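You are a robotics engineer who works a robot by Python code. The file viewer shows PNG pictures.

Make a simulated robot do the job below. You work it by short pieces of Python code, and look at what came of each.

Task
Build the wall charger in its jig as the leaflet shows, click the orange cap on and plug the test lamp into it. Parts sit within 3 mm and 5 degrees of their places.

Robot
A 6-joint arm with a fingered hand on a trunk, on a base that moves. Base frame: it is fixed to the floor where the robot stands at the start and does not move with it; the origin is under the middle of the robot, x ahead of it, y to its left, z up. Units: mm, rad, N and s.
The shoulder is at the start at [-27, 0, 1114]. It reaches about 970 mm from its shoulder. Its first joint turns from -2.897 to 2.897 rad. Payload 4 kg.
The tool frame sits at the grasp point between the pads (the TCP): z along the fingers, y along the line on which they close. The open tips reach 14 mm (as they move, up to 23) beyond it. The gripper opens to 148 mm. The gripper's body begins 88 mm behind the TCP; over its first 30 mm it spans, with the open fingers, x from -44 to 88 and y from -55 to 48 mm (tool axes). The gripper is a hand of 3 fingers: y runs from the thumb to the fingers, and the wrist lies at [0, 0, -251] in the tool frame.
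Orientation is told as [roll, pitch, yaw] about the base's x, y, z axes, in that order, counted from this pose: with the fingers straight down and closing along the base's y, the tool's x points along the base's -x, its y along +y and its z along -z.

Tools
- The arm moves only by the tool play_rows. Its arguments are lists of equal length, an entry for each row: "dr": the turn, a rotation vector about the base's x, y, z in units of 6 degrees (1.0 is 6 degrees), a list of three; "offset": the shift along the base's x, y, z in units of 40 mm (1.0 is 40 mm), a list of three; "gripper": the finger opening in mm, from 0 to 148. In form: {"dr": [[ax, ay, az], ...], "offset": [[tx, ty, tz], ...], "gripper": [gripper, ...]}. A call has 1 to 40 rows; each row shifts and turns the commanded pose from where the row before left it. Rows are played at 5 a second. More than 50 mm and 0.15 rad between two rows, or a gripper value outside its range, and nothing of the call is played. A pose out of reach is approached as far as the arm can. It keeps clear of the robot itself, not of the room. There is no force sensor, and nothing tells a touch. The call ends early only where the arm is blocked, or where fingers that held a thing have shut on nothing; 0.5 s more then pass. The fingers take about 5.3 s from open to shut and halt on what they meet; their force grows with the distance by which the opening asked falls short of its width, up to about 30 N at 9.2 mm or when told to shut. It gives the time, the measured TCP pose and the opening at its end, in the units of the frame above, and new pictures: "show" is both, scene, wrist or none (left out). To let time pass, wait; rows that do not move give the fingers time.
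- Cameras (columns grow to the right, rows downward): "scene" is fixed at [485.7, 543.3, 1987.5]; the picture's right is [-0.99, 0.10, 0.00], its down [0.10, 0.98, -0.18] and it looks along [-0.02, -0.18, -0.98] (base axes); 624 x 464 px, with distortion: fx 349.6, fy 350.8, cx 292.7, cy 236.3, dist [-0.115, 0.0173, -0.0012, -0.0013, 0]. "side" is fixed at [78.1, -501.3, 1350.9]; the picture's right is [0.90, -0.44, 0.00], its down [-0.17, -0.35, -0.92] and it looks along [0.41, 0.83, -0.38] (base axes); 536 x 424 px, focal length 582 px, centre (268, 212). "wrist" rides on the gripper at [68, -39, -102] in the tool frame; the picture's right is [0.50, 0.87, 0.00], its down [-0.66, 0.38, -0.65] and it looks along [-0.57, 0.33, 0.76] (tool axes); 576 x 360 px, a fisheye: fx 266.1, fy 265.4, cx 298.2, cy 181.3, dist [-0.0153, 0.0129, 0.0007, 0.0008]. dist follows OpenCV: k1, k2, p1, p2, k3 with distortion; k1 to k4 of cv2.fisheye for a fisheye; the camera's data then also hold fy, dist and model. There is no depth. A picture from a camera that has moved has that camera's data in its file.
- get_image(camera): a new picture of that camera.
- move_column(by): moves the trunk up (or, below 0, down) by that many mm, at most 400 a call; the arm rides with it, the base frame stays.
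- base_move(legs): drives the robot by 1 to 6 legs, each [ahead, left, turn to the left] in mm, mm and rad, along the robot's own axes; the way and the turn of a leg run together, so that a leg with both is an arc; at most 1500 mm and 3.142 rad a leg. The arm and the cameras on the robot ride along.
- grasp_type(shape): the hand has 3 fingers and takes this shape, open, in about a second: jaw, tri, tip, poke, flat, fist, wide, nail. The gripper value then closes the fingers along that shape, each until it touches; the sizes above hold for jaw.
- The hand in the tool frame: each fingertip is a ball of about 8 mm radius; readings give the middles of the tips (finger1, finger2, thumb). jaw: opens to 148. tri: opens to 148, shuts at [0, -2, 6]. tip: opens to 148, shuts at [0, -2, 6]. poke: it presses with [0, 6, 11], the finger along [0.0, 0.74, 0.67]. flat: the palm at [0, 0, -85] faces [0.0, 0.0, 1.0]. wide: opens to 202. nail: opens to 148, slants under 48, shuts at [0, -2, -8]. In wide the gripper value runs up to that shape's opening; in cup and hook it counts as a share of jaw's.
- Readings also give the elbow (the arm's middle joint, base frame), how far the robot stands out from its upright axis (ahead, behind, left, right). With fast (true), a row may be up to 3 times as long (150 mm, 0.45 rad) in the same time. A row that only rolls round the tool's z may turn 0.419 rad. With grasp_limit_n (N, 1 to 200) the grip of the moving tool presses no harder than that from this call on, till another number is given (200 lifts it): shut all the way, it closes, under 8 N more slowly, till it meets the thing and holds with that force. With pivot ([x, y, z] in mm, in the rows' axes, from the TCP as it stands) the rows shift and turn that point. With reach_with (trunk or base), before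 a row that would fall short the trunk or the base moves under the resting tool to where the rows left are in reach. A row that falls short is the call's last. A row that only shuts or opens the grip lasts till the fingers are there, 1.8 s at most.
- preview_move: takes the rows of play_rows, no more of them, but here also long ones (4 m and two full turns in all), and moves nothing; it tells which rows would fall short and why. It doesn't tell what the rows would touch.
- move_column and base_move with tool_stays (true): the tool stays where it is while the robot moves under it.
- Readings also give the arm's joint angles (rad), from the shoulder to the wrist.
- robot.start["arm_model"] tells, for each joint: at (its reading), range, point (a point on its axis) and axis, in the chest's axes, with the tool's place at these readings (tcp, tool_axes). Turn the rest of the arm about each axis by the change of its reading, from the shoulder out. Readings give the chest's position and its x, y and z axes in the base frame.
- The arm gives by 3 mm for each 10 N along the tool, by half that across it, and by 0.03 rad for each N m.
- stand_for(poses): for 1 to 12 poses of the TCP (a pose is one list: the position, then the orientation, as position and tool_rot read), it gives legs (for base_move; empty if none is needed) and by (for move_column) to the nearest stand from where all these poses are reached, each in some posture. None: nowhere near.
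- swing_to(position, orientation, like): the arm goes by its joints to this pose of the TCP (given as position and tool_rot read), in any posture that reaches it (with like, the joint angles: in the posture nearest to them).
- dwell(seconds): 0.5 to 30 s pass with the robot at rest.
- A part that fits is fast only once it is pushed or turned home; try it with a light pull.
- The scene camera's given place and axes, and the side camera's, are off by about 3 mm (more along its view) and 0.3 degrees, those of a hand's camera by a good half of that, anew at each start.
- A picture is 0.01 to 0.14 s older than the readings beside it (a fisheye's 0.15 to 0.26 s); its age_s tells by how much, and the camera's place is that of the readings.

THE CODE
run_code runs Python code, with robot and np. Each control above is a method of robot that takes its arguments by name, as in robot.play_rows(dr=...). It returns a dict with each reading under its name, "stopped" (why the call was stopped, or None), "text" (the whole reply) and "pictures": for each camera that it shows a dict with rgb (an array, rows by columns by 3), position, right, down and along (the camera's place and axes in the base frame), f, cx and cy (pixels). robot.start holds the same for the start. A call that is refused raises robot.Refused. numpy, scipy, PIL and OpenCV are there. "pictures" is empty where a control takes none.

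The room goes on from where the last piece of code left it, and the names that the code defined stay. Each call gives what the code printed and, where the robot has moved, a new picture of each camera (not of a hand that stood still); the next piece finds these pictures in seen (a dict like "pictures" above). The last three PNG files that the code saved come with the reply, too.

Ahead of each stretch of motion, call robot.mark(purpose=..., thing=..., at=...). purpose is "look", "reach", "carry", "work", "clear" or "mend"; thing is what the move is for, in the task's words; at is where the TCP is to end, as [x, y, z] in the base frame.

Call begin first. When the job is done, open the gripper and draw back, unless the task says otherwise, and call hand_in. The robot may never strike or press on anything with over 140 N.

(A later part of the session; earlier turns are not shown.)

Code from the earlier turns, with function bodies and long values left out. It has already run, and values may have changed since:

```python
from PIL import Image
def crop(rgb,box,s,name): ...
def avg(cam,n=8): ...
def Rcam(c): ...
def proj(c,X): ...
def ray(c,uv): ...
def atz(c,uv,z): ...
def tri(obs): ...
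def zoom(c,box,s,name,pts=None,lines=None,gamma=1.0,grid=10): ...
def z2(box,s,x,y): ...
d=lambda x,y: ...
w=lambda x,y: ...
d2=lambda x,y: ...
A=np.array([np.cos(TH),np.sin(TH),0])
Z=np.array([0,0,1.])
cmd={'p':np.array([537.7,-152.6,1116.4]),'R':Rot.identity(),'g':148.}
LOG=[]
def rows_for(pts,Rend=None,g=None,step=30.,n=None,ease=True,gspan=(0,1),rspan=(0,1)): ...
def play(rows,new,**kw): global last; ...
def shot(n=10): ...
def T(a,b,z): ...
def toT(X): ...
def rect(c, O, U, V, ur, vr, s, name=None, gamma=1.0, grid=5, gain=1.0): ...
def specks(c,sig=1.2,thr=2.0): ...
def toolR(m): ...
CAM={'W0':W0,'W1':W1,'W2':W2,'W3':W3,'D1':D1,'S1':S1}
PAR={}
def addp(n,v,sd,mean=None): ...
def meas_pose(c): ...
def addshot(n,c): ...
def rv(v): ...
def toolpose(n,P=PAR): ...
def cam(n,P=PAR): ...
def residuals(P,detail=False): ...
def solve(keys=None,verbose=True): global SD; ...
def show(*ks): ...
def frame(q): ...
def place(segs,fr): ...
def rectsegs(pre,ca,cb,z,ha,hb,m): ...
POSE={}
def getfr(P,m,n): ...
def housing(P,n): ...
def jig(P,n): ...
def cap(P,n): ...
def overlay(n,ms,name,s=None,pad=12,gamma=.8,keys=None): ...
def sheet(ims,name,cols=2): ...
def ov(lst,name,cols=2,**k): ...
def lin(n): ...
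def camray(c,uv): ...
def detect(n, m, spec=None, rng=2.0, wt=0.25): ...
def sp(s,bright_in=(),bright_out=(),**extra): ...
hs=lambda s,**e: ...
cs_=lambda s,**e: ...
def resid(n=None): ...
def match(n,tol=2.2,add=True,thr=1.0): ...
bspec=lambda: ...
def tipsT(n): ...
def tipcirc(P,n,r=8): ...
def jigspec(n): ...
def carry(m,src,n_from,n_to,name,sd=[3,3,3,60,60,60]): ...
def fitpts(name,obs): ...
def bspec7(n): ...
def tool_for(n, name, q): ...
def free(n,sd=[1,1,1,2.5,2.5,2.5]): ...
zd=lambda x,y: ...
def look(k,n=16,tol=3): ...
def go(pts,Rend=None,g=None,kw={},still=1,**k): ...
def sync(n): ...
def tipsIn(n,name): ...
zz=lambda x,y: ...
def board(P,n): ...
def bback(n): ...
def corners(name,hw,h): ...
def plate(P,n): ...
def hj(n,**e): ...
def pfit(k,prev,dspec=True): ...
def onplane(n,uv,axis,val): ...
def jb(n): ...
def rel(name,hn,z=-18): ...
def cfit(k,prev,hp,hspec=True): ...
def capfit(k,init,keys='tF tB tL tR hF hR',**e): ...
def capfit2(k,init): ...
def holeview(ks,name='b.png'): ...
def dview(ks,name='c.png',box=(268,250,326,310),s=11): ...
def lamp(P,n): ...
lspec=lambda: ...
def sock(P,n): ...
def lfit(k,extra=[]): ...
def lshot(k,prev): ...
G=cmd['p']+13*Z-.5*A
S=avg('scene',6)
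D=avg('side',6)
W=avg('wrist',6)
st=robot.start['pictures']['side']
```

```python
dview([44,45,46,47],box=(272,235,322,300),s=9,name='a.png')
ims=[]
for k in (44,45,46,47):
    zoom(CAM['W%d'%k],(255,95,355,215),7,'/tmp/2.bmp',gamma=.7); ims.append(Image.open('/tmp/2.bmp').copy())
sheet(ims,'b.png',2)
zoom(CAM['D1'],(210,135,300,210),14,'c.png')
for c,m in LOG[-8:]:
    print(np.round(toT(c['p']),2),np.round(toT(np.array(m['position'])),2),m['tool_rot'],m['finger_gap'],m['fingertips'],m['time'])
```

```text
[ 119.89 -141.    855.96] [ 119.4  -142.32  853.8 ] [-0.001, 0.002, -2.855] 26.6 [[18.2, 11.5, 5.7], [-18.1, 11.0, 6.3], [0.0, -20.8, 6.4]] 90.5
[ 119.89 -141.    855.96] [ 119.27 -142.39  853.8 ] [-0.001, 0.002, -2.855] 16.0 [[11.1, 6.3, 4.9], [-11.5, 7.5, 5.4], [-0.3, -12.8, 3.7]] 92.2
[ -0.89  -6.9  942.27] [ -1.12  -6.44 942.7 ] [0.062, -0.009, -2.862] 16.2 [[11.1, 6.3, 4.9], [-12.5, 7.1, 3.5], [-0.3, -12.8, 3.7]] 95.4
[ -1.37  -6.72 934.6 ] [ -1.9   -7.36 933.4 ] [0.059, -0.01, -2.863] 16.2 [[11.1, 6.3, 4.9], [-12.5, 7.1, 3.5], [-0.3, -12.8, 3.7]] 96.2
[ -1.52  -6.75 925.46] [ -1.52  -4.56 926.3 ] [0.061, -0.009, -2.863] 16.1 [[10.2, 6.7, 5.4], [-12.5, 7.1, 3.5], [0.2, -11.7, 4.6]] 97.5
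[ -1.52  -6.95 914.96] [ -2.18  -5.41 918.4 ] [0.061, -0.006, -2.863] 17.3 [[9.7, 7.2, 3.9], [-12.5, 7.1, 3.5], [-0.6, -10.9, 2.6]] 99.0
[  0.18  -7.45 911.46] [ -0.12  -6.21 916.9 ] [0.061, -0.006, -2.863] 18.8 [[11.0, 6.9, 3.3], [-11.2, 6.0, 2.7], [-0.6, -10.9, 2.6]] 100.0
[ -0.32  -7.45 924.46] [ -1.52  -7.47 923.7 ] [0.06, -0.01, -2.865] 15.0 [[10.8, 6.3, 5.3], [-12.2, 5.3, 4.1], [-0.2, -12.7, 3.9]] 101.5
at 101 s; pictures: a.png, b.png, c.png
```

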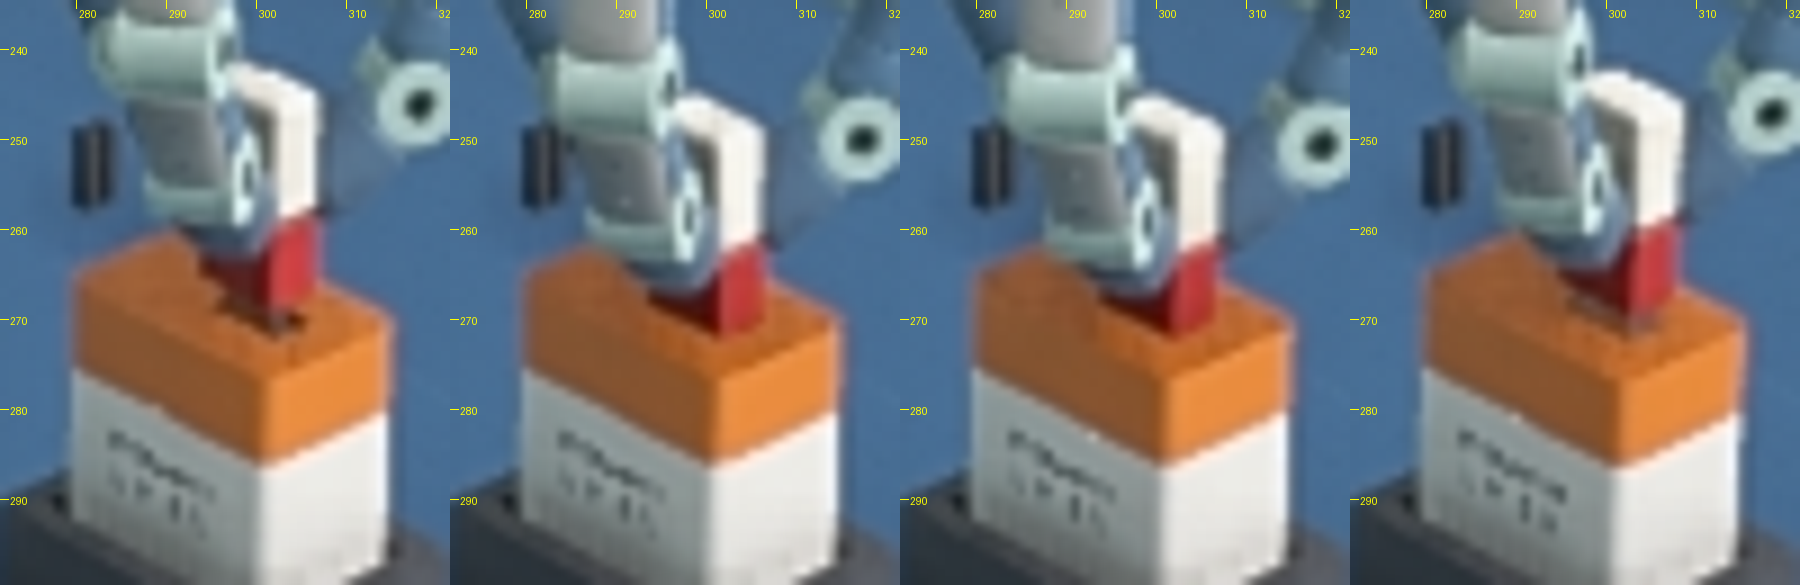

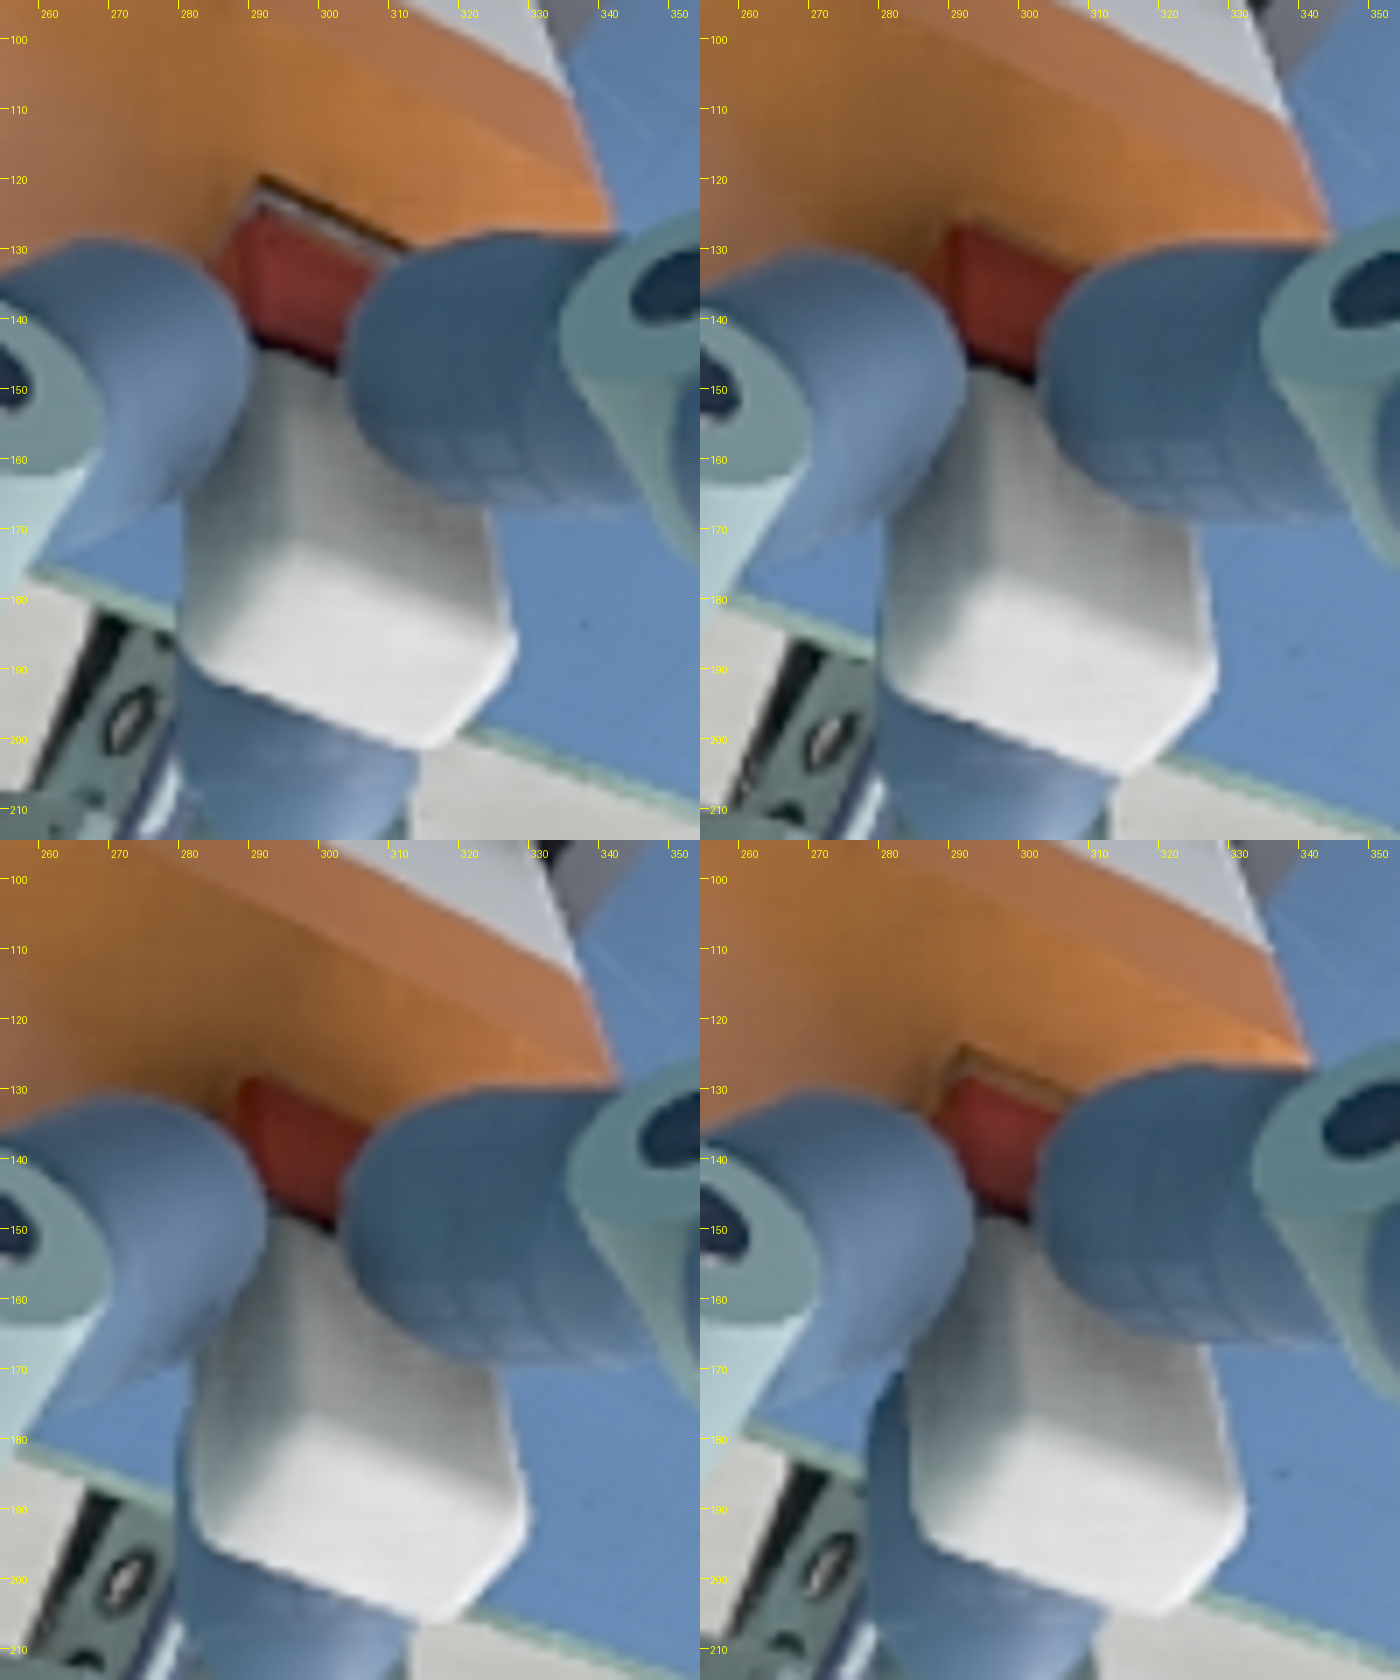

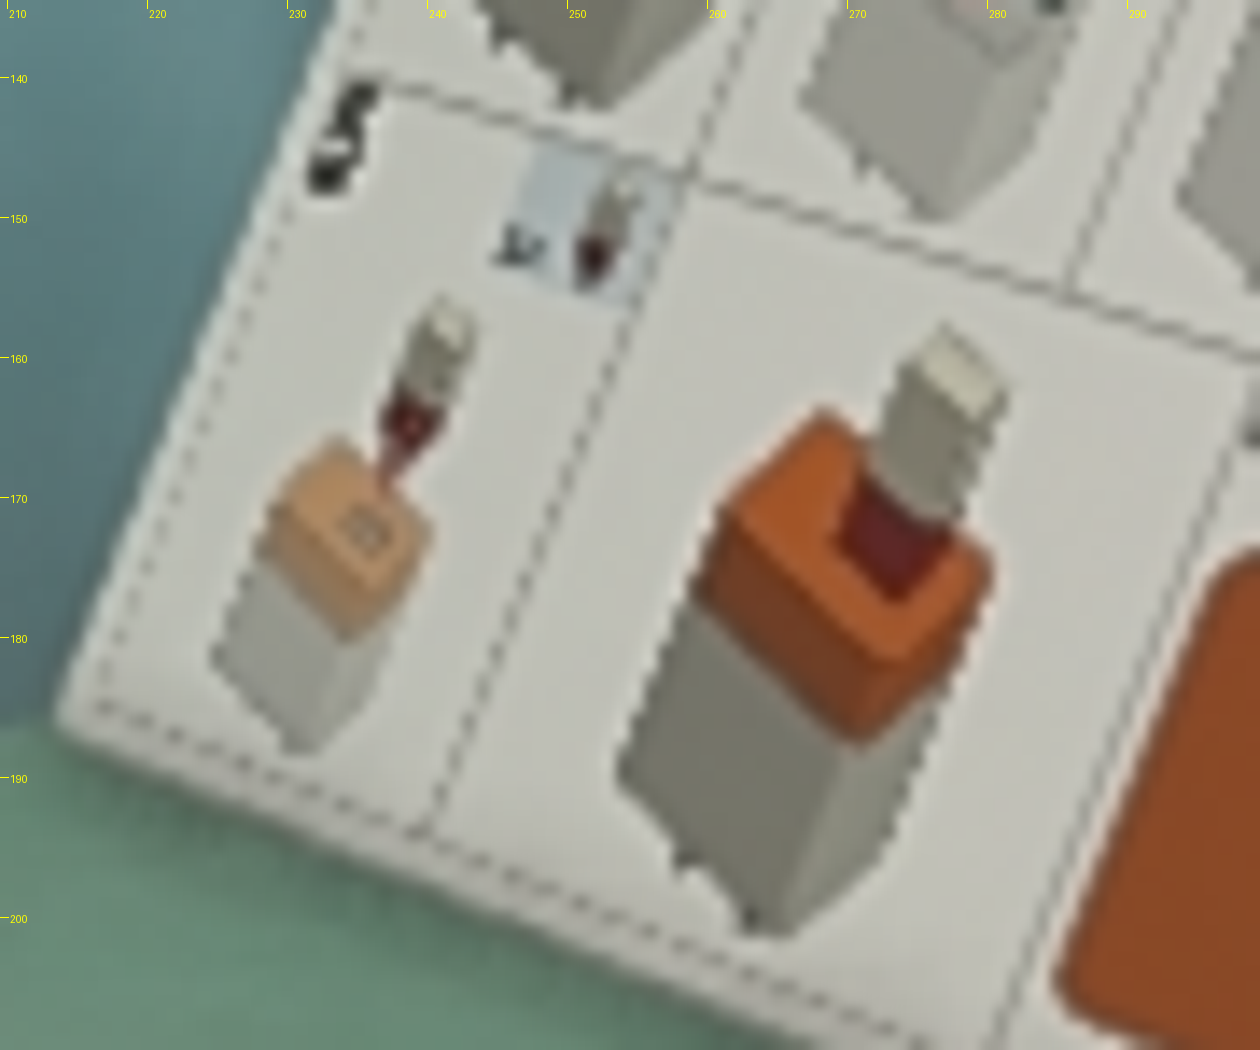

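```python
D=avg('side',24); W=avg('wrist',24)
ims=[]
for c in (CAM['D40'],CAM['D43'],CAM['D44'],D):
    zoom(c,(288,258,312,278),22,'/tmp/2.bmp',gamma=.8); ims.append(Image.open('/tmp/2.bmp').copy())
sheet(ims,'a.png',2)
ims=[]
for c,bx in ((CAM['W42'],(280,100,320,135)),(CAM['W43'],(280,108,320,143)),(CAM['W44'],(280,112,320,147)),(W,(280,115,320,150))):
    zoom(c,bx,16,'/tmp/2.bmp',gamma=.6); ims.append(Image.open('/tmp/2.bmp').copy())
sheet(ims,'b.png',2)
print({k:np.round(v,2) for k,v in PAR.items() if not (k[0] in 'Wlc' and k[1:].isdigit())})
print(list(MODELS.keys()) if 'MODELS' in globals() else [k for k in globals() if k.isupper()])
```

```text
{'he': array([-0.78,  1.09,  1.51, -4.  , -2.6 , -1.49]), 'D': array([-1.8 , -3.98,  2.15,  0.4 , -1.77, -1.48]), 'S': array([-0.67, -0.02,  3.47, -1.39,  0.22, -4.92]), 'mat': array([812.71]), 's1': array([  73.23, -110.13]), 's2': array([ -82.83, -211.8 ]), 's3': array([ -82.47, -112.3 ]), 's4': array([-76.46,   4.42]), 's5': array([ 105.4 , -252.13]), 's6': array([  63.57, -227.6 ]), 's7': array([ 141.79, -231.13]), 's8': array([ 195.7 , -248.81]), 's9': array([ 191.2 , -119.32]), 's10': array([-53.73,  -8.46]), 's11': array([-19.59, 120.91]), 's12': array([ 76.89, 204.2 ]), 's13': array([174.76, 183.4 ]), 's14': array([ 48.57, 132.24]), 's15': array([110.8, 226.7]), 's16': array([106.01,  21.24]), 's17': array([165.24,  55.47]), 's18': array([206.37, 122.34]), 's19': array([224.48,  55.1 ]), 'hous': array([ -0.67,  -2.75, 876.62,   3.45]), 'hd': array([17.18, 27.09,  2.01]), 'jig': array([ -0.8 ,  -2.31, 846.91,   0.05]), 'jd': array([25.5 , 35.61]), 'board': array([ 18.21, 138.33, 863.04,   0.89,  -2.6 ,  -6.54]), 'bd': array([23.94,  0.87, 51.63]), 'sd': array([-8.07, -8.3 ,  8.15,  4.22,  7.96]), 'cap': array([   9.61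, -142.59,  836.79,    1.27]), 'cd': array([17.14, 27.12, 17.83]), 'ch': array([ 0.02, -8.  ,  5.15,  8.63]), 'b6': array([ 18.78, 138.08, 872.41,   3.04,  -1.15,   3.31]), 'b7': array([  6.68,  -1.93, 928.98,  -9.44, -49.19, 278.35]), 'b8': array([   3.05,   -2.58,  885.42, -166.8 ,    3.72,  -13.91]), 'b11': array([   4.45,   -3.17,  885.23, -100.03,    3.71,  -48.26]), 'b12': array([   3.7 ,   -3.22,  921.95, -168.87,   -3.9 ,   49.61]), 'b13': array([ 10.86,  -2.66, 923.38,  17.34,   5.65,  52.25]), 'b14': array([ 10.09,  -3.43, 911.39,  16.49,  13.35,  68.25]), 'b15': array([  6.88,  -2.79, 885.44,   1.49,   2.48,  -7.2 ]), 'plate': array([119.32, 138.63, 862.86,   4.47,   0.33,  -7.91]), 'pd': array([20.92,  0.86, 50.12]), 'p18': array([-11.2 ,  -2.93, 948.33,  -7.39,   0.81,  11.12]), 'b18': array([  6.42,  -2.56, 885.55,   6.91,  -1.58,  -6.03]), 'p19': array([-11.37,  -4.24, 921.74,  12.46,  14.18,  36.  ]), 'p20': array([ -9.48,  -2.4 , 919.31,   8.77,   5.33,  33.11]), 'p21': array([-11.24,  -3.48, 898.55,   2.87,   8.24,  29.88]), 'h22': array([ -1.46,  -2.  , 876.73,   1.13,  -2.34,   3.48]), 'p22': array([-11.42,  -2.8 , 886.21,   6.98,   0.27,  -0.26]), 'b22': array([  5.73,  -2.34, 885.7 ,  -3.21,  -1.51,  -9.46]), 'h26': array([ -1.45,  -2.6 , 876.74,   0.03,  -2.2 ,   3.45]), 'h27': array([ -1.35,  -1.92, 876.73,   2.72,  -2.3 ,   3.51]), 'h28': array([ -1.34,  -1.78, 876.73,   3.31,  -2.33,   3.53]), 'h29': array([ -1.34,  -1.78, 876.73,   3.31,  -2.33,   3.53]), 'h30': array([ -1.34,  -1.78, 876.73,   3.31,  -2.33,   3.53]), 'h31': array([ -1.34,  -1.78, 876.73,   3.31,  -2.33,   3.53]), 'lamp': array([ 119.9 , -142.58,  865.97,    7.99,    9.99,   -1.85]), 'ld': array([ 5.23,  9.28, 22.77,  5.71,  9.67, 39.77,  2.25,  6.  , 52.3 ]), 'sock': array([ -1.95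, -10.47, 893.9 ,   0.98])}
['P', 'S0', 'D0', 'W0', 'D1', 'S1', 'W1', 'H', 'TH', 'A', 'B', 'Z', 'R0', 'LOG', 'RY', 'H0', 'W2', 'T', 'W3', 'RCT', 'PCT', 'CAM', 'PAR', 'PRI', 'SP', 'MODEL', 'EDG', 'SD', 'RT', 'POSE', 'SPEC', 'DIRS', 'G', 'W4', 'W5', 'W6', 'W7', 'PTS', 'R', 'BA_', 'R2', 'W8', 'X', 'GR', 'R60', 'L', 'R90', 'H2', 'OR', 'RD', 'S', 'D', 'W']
at 101 s; pictures: a.png, b.png
```

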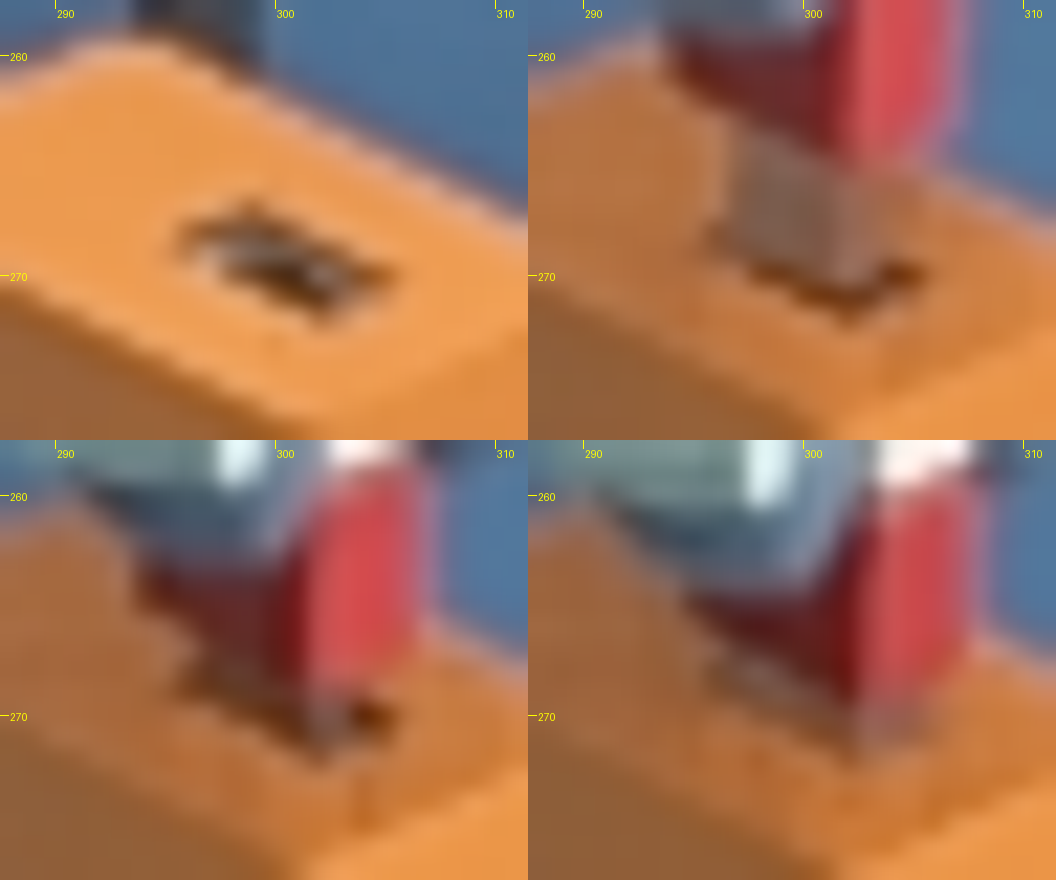

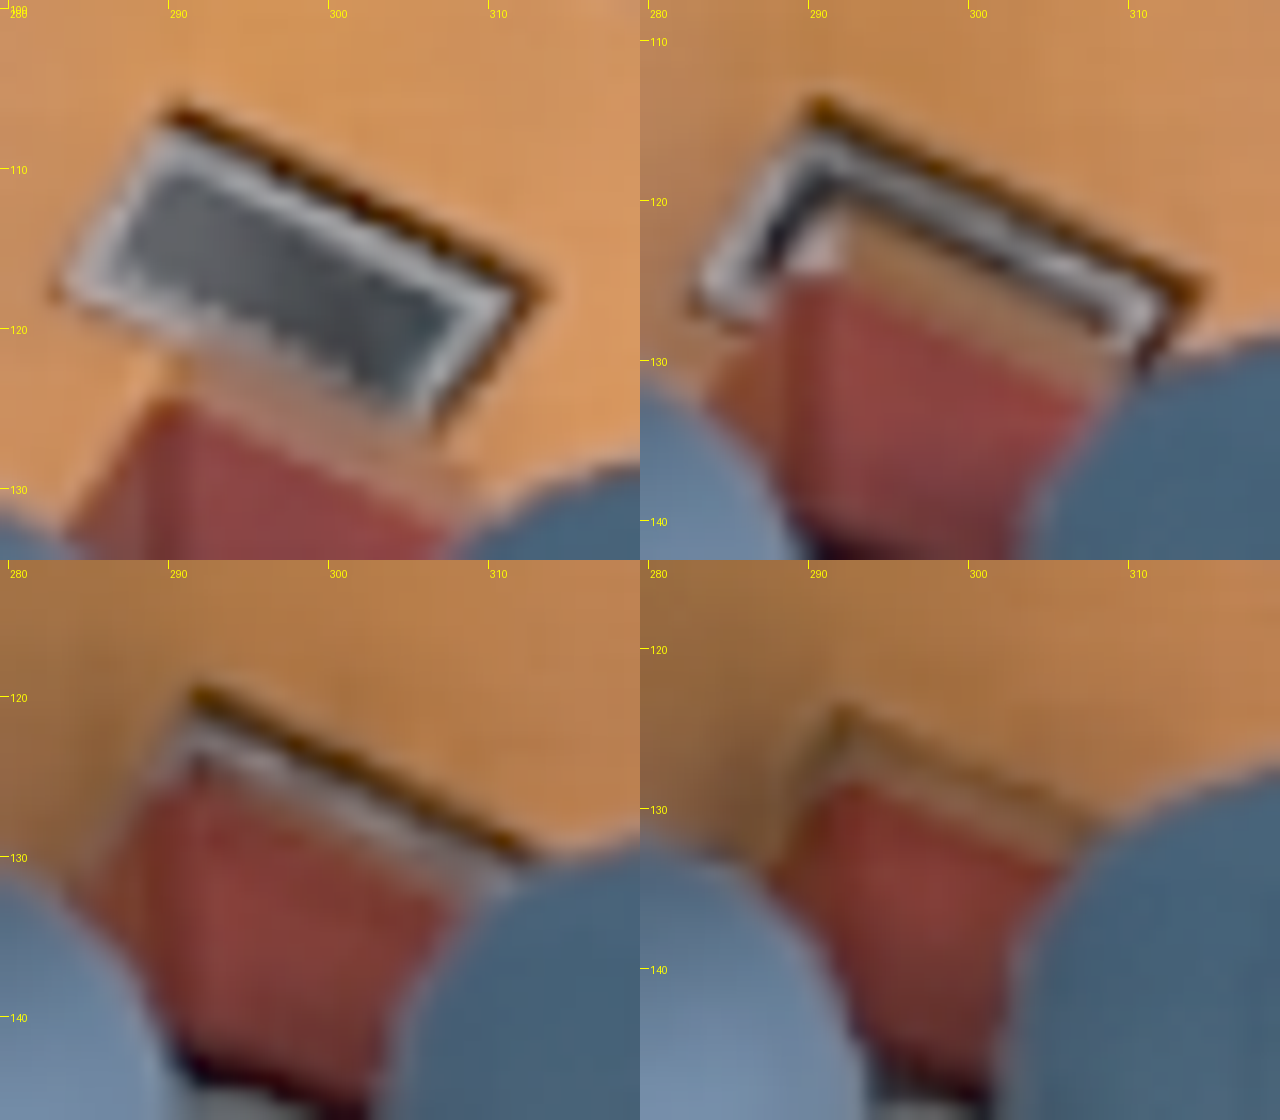

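```python
addp('l47',np.array([-1.2,-13.0,939.8,-20,25,-10.]),[2,2,2,30,40,40])
POSE['lamp','W47']='l47'; POSE['lamp','D47']='l47'
lfit(47)
print(toT(toolpose('W47')[0]), toT(toolpose('W46')[0]))
print(tipsIn('W47','l47')); print(tipsIn('W46','l46'))
for n in ('l46','l47'):
    o,Rl=frame(PAR[n]); print(n,'grip level',toT(o+Rl@[0,0,-21]),'body bottom',toT(o+Rl@[0,0,-39.8]))
ov([('W47',['lamp','cap']),('D47',['lamp','cap'])],'a.png')
```

```text
l47 [ -0.5  -12.69 940.75 -28.69  14.55   0.76] +- [ 0.23  0.21  0.2  13.32  6.87 11.39]
{'tF': [0.21, -0.08], 'tR': [0.1], 'vBR': [-0.15], 'rL': [-0.01], 'uBL': [0.08]}
{'vBR': [-0.02], 'tB': [0.12], 'wR': [-0.21], 'uBR': [0.07], 'uFR': [-0.06], 'rR': [-0.15], 'rF': [-0.36]}
plug end - socket [ 1.42 -1.45 -5.44]
[ -1.12  -7.26 923.67] [ -1.39  -6.87 917.38]
[[ 10.19  -1.21 -22.08]
 [-12.82  -0.77 -20.76]
 [ -1.34  17.53 -21.98]]
[[ 10.77  -2.7  -20.77]
 [-11.45  -2.56 -20.32]
 [ -1.45  14.69 -21.1 ]]
l46 grip level [ -1.08 -10.87 914.29] body bottom [ -1.3  -10.96 895.49]
l47 grip level [ -0.51 -12.38 919.76] body bottom [ -0.52 -12.11 900.96]
at 101 s; pictures: a.png
```

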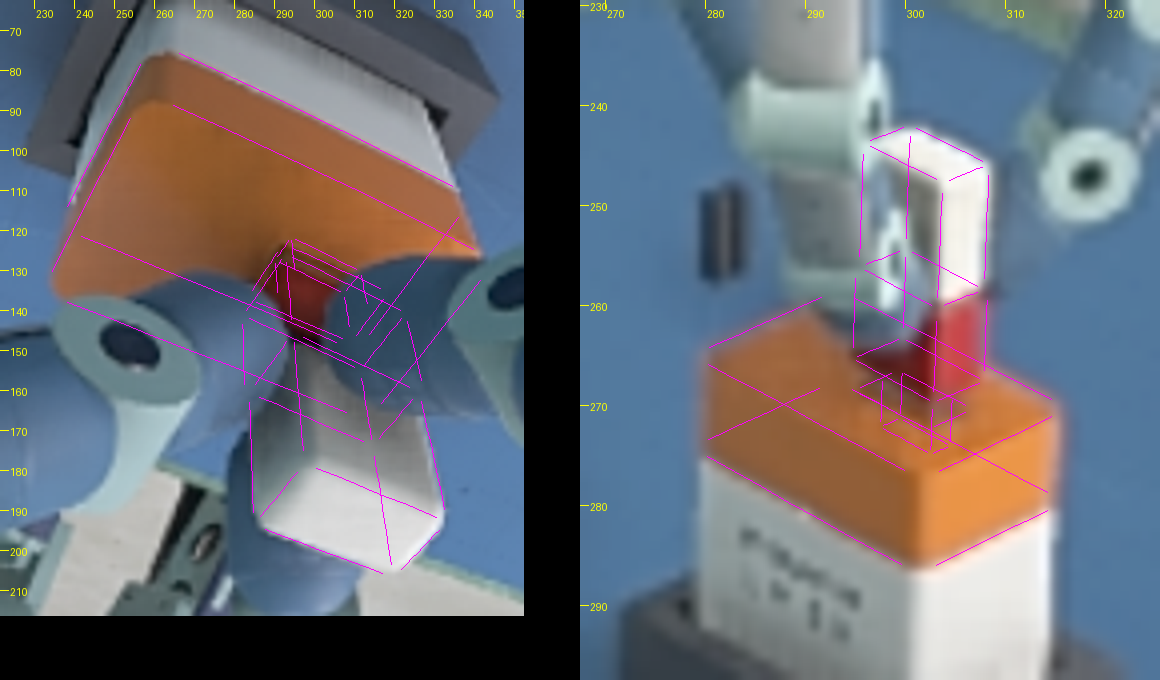

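```python
tgt=T(0.1,-6.1,909.5)
robot.mark(purpose='work',thing='test lamp',at=[float(x) for x in T(-1.3,-5.6,917.2)])
go([T(-0.4,-6.2,919),tgt],n=5,still=1,kw=dict(grasp_limit_n=14))
lshot(48,47); lfit(48)
print(tipsIn('W48','l48'))
ov([('W48',['lamp','cap']),('D48',['lamp','cap'])],'a.png')
dview([46,47,48],box=(272,235,322,300),s=10,name='b.png')
```

```text
t 102.9 stopped None cmd [501.28 242.16 909.5 ] meas-cmd [0.12 2.34 6.9 ] rot [0.061, -0.006, -2.862] cmdrot [0.058, -0.008, -2.863] gap 17.1 tips [[9.8, 5.1, 3.9], [-12.2, 5.3, 4.1], [-0.1, -9.0, 2.4]]
W48 matched 6
W48 tool [ -0.09  -4.85 915.35] cmd [  0.1  -6.1 909.5] [-0.06 -1.04 -0.12 -1.24  1.95 -1.14]
[ -0.32  -5.29 915.38]
[  0.26 -10.69 932.47 -28.26  13.46  -1.86]
l48 [  1.82  -8.82 934.03 -31.18 -14.45   3.87] +- [ 0.24  0.21  0.19 19.59  6.55  7.31]
{'tF': [-0.2], 'tR': [-0.32], 'vBR': [0.34], 'rB': [0.01], 'rL': [0.04]}
{'vBR': [-0.01], 'tB': [0.12], 'wR': [-0.41], 'uBR': [0.01], 'uFR': [0.1], 'rR': [0.04], 'rF': [-0.09]}
plug end - socket [  3.56   0.9  -12.17]
[[  7.77  -1.23 -22.3 ]
 [-14.21  -2.12 -22.43]
 [ -2.56  12.61 -21.41]]
at 103 s; pictures: scene, wrist, side, a.png, b.png
```

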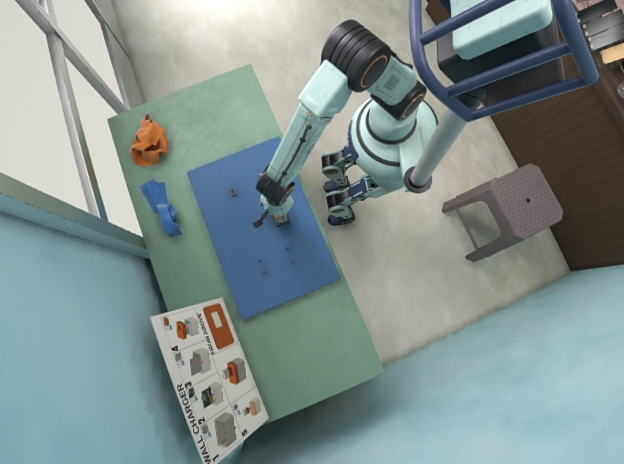

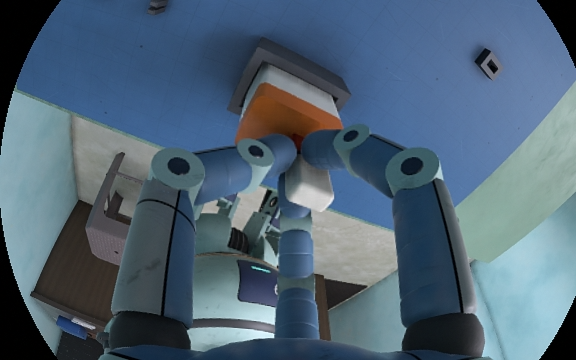

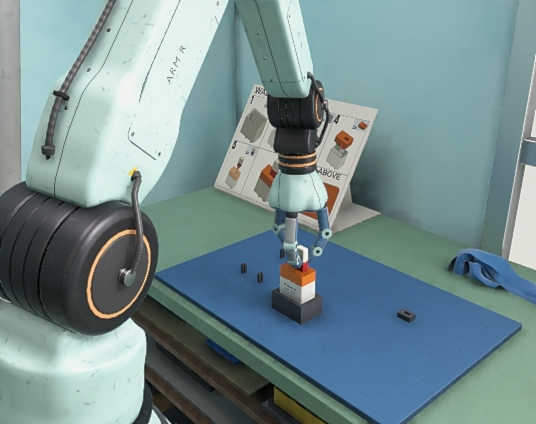

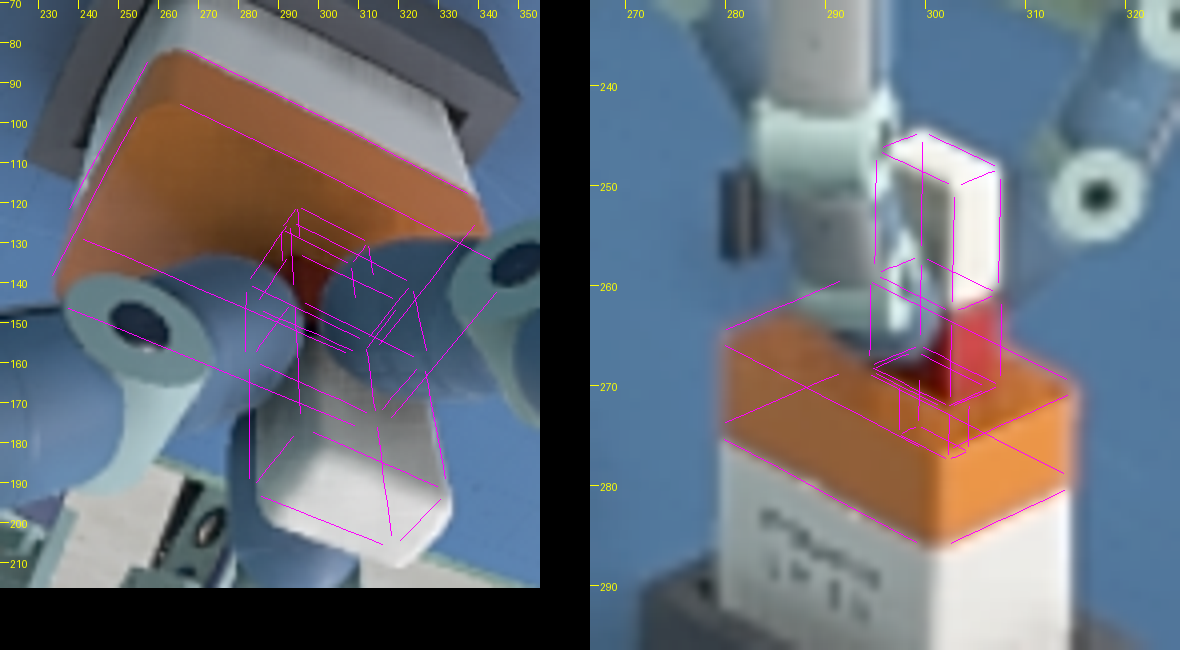

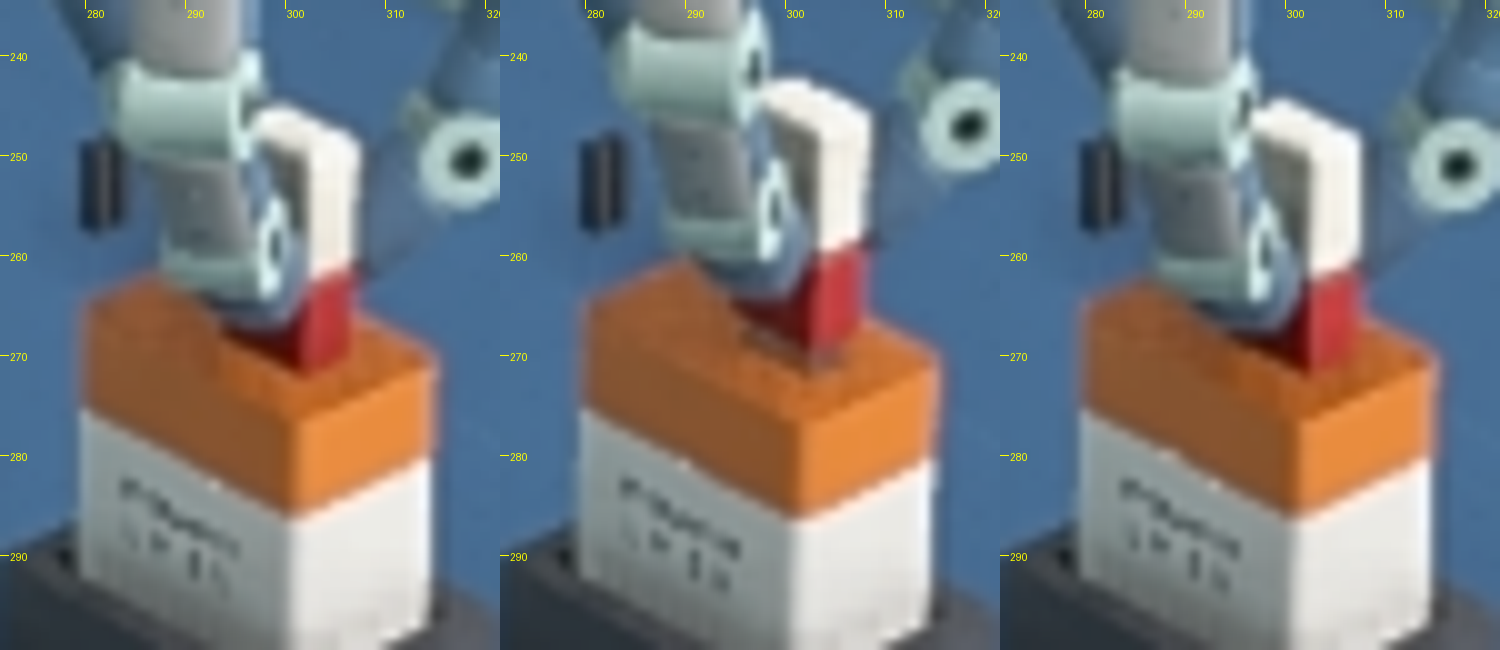

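```python
end=T(-2,-6,1045)
robot.mark(purpose='clear',thing='test lamp',at=[float(x) for x in end])
p0=cmd['p'].copy()
pts=[T(-0.2,-6.1,913.0),T(-0.5,-6.1,915.5),T(-0.5,-6.1,916.0),T(-0.5,-6.1,916.3),T(-0.5,-6.1,916.6),T(-0.5,-6.1,917.0),T(-0.5,-6.1,918.5),T(-0.6,-6.1,925),T(-0.7,-6.1,938),T(-0.9,-6.1,957),T(-1.2,-6.1,981),T(-1.5,-6,1006),T(-1.8,-6,1027),T(-2,-6,1040),end,end]
gs=[0,20,26,32,37,42,46,50,54,58,62,66,70,70,70,70]
X=np.vstack([p0]+pts)
rows=dict(dr=[[0,0,0]]*len(pts),offset=(np.diff(X,axis=0)/40).tolist(),gripper=[float(g) for g in gs])
play(rows,dict(p=end.copy(),R=cmd['R'],g=70.))
look(49)
dview([40,46,49],box=(268,235,324,325),s=9,name='b.png')
zoom(CAM['W49'],(230,10,370,150),7,'a.png',gamma=.8)
```

```text
t 107.2 stopped None cmd [ 499.23  241.68 1045.  ] meas-cmd [-0.43  0.72 -1.8 ] rot [0.06, -0.007, -2.865] cmdrot [0.058, -0.008, -2.863] gap 70.0 tips [[37.3, 21.2, 6.6], [-37.0, 20.5, 5.6], [-0.1, -43.5, 5.8]]
W49 matched 8
W49 tool [  -2.7    -5.46 1041.97] cmd [  -2.   -6. 1045.] [-0.05 -0.81 -0.77  0.48 -0.05 -1.15]
at 107 s; pictures: scene, wrist, side, b.png, a.png
```

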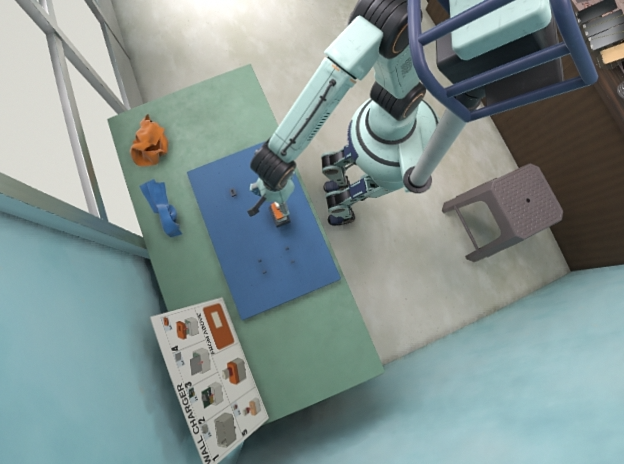

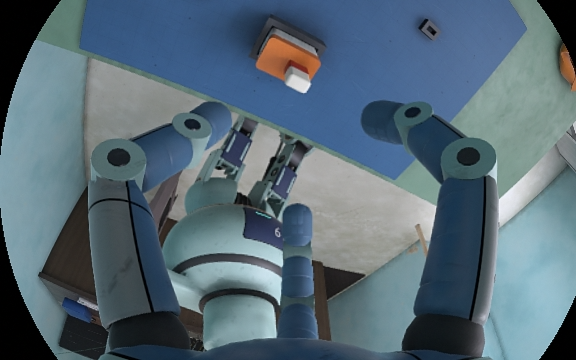

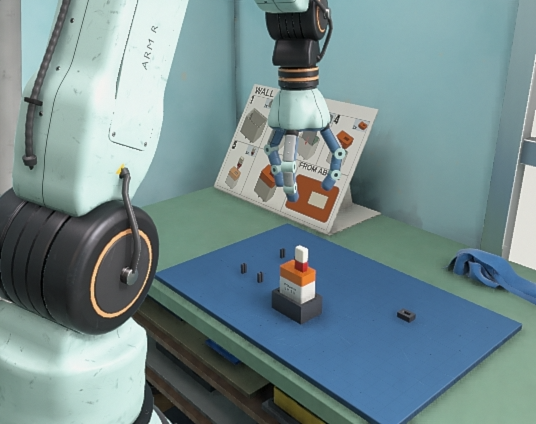

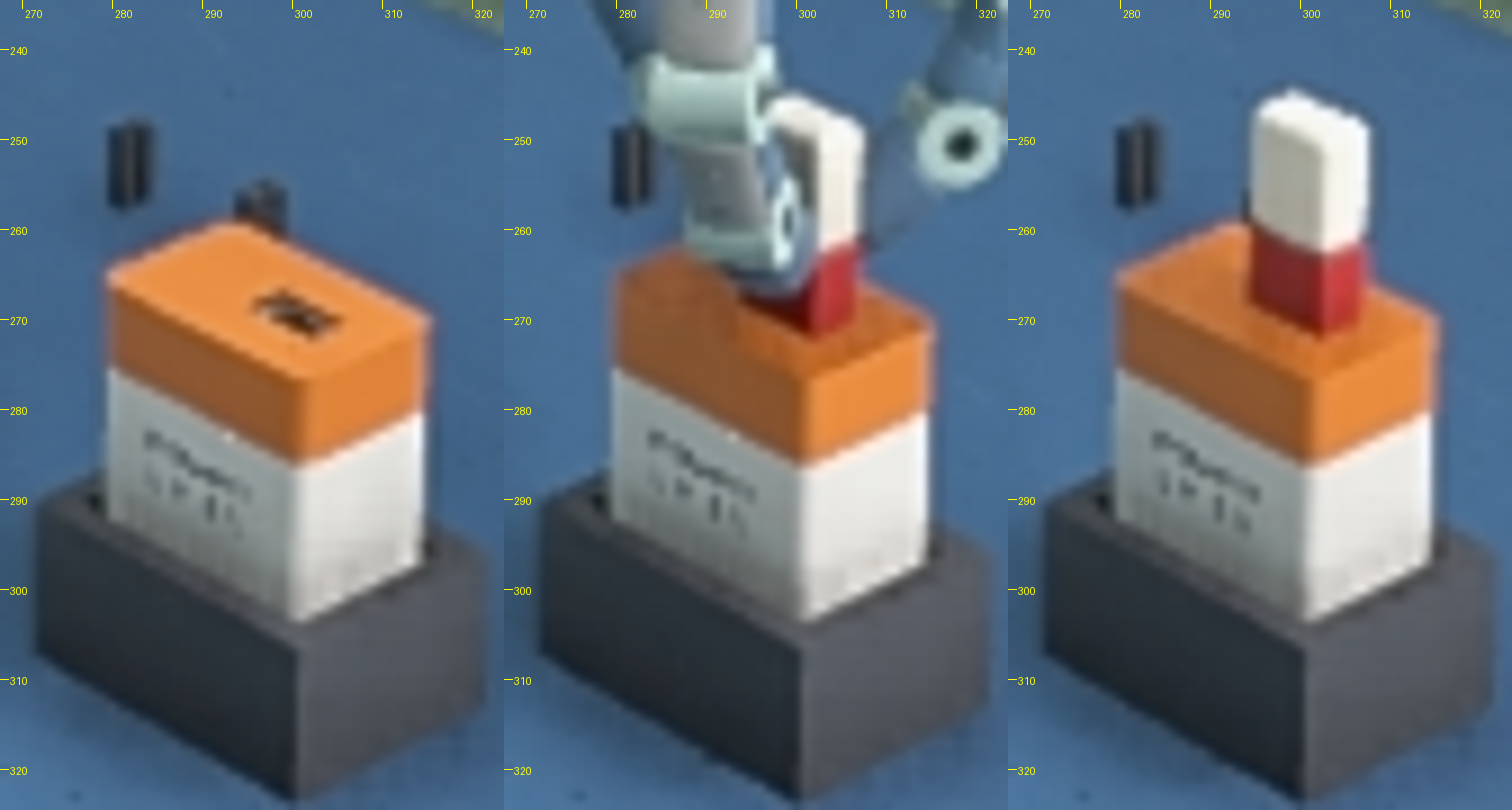

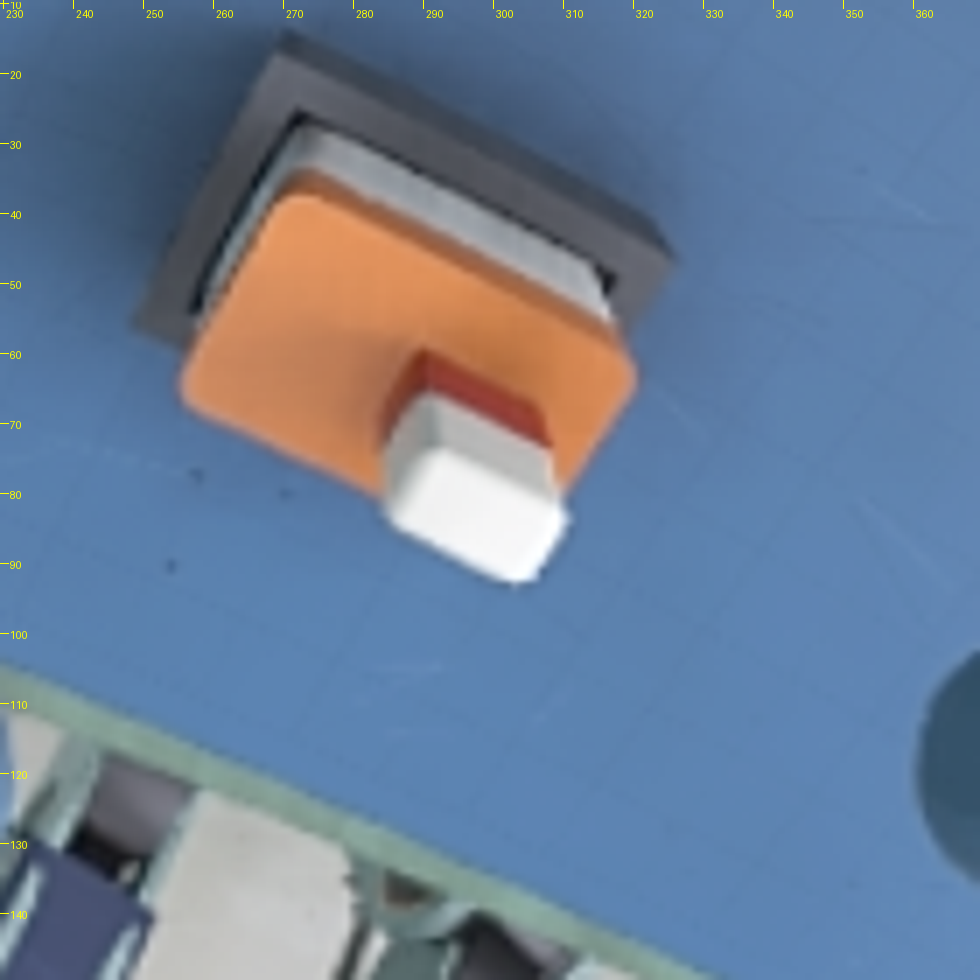

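```python
POSE['cap','W49']='c40'; POSE['cap','D49']='c40'
try:
    jb('W49')
    capfit2(49,PAR['c40'].copy())
except Exception as e: print('err',e)
addp('l49',np.array([-0.8,-10.7,935.4,-10,0,5.]),[2,2,2,40,40,40])
POSE['lamp','W49']='l49'; POSE['lamp','D49']='l49'
lfit(49)
ov([('W49',['lamp','cap']),('D49',['lamp','cap'])],'a.png')
S=avg('scene',6)
im0=Image.fromarray(robot.start['pictures']['scene']['rgb']).resize((936,696),Image.LANCZOS); im1=Image.fromarray(np.clip(S['rgb'],0,255).astype('uint8')).resize((936,696),Image.LANCZOS)
sheet([im0,im1],'b.png',2)
```

```text
c49 [ -0.99  -3.56 895.4   -5.61 -12.47 -12.92] +- [ 0.45  0.34  0.42 10.27 18.69 33.19]
gaps FL FR BL BR [0.11 0.78 0.55 1.22]
('D49', 'cap', 'tL') [-0.22]
('D49', 'cap', 'tB') [-0.11]
('D49', 'cap', 'bR') [-0.11]
('D49', 'cap', 'tR') [-0.]
('D49', 'cap', 'bF') [-0.15]
l49 [ -1.44 -11.5  935.95 -43.67   3.99  -7.35] +- [ 0.21  0.21  0.26 19.64  9.1   8.7 ]
{'tF': [0.06], 'tR': [0.08], 'vBR': [-0.37], 'rB': [-0.27], 'rL': [-0.39], 'uBL': [0.39]}
{'vBR': [-0.22], 'tB': [0.01], 'wR': [0.01], 'uBR': [-0.17], 'uFR': [-0.23], 'rF': [0.01]}
plug end - socket [  0.9   -0.83 -10.25]
at 107 s; pictures: a.png, b.png
```

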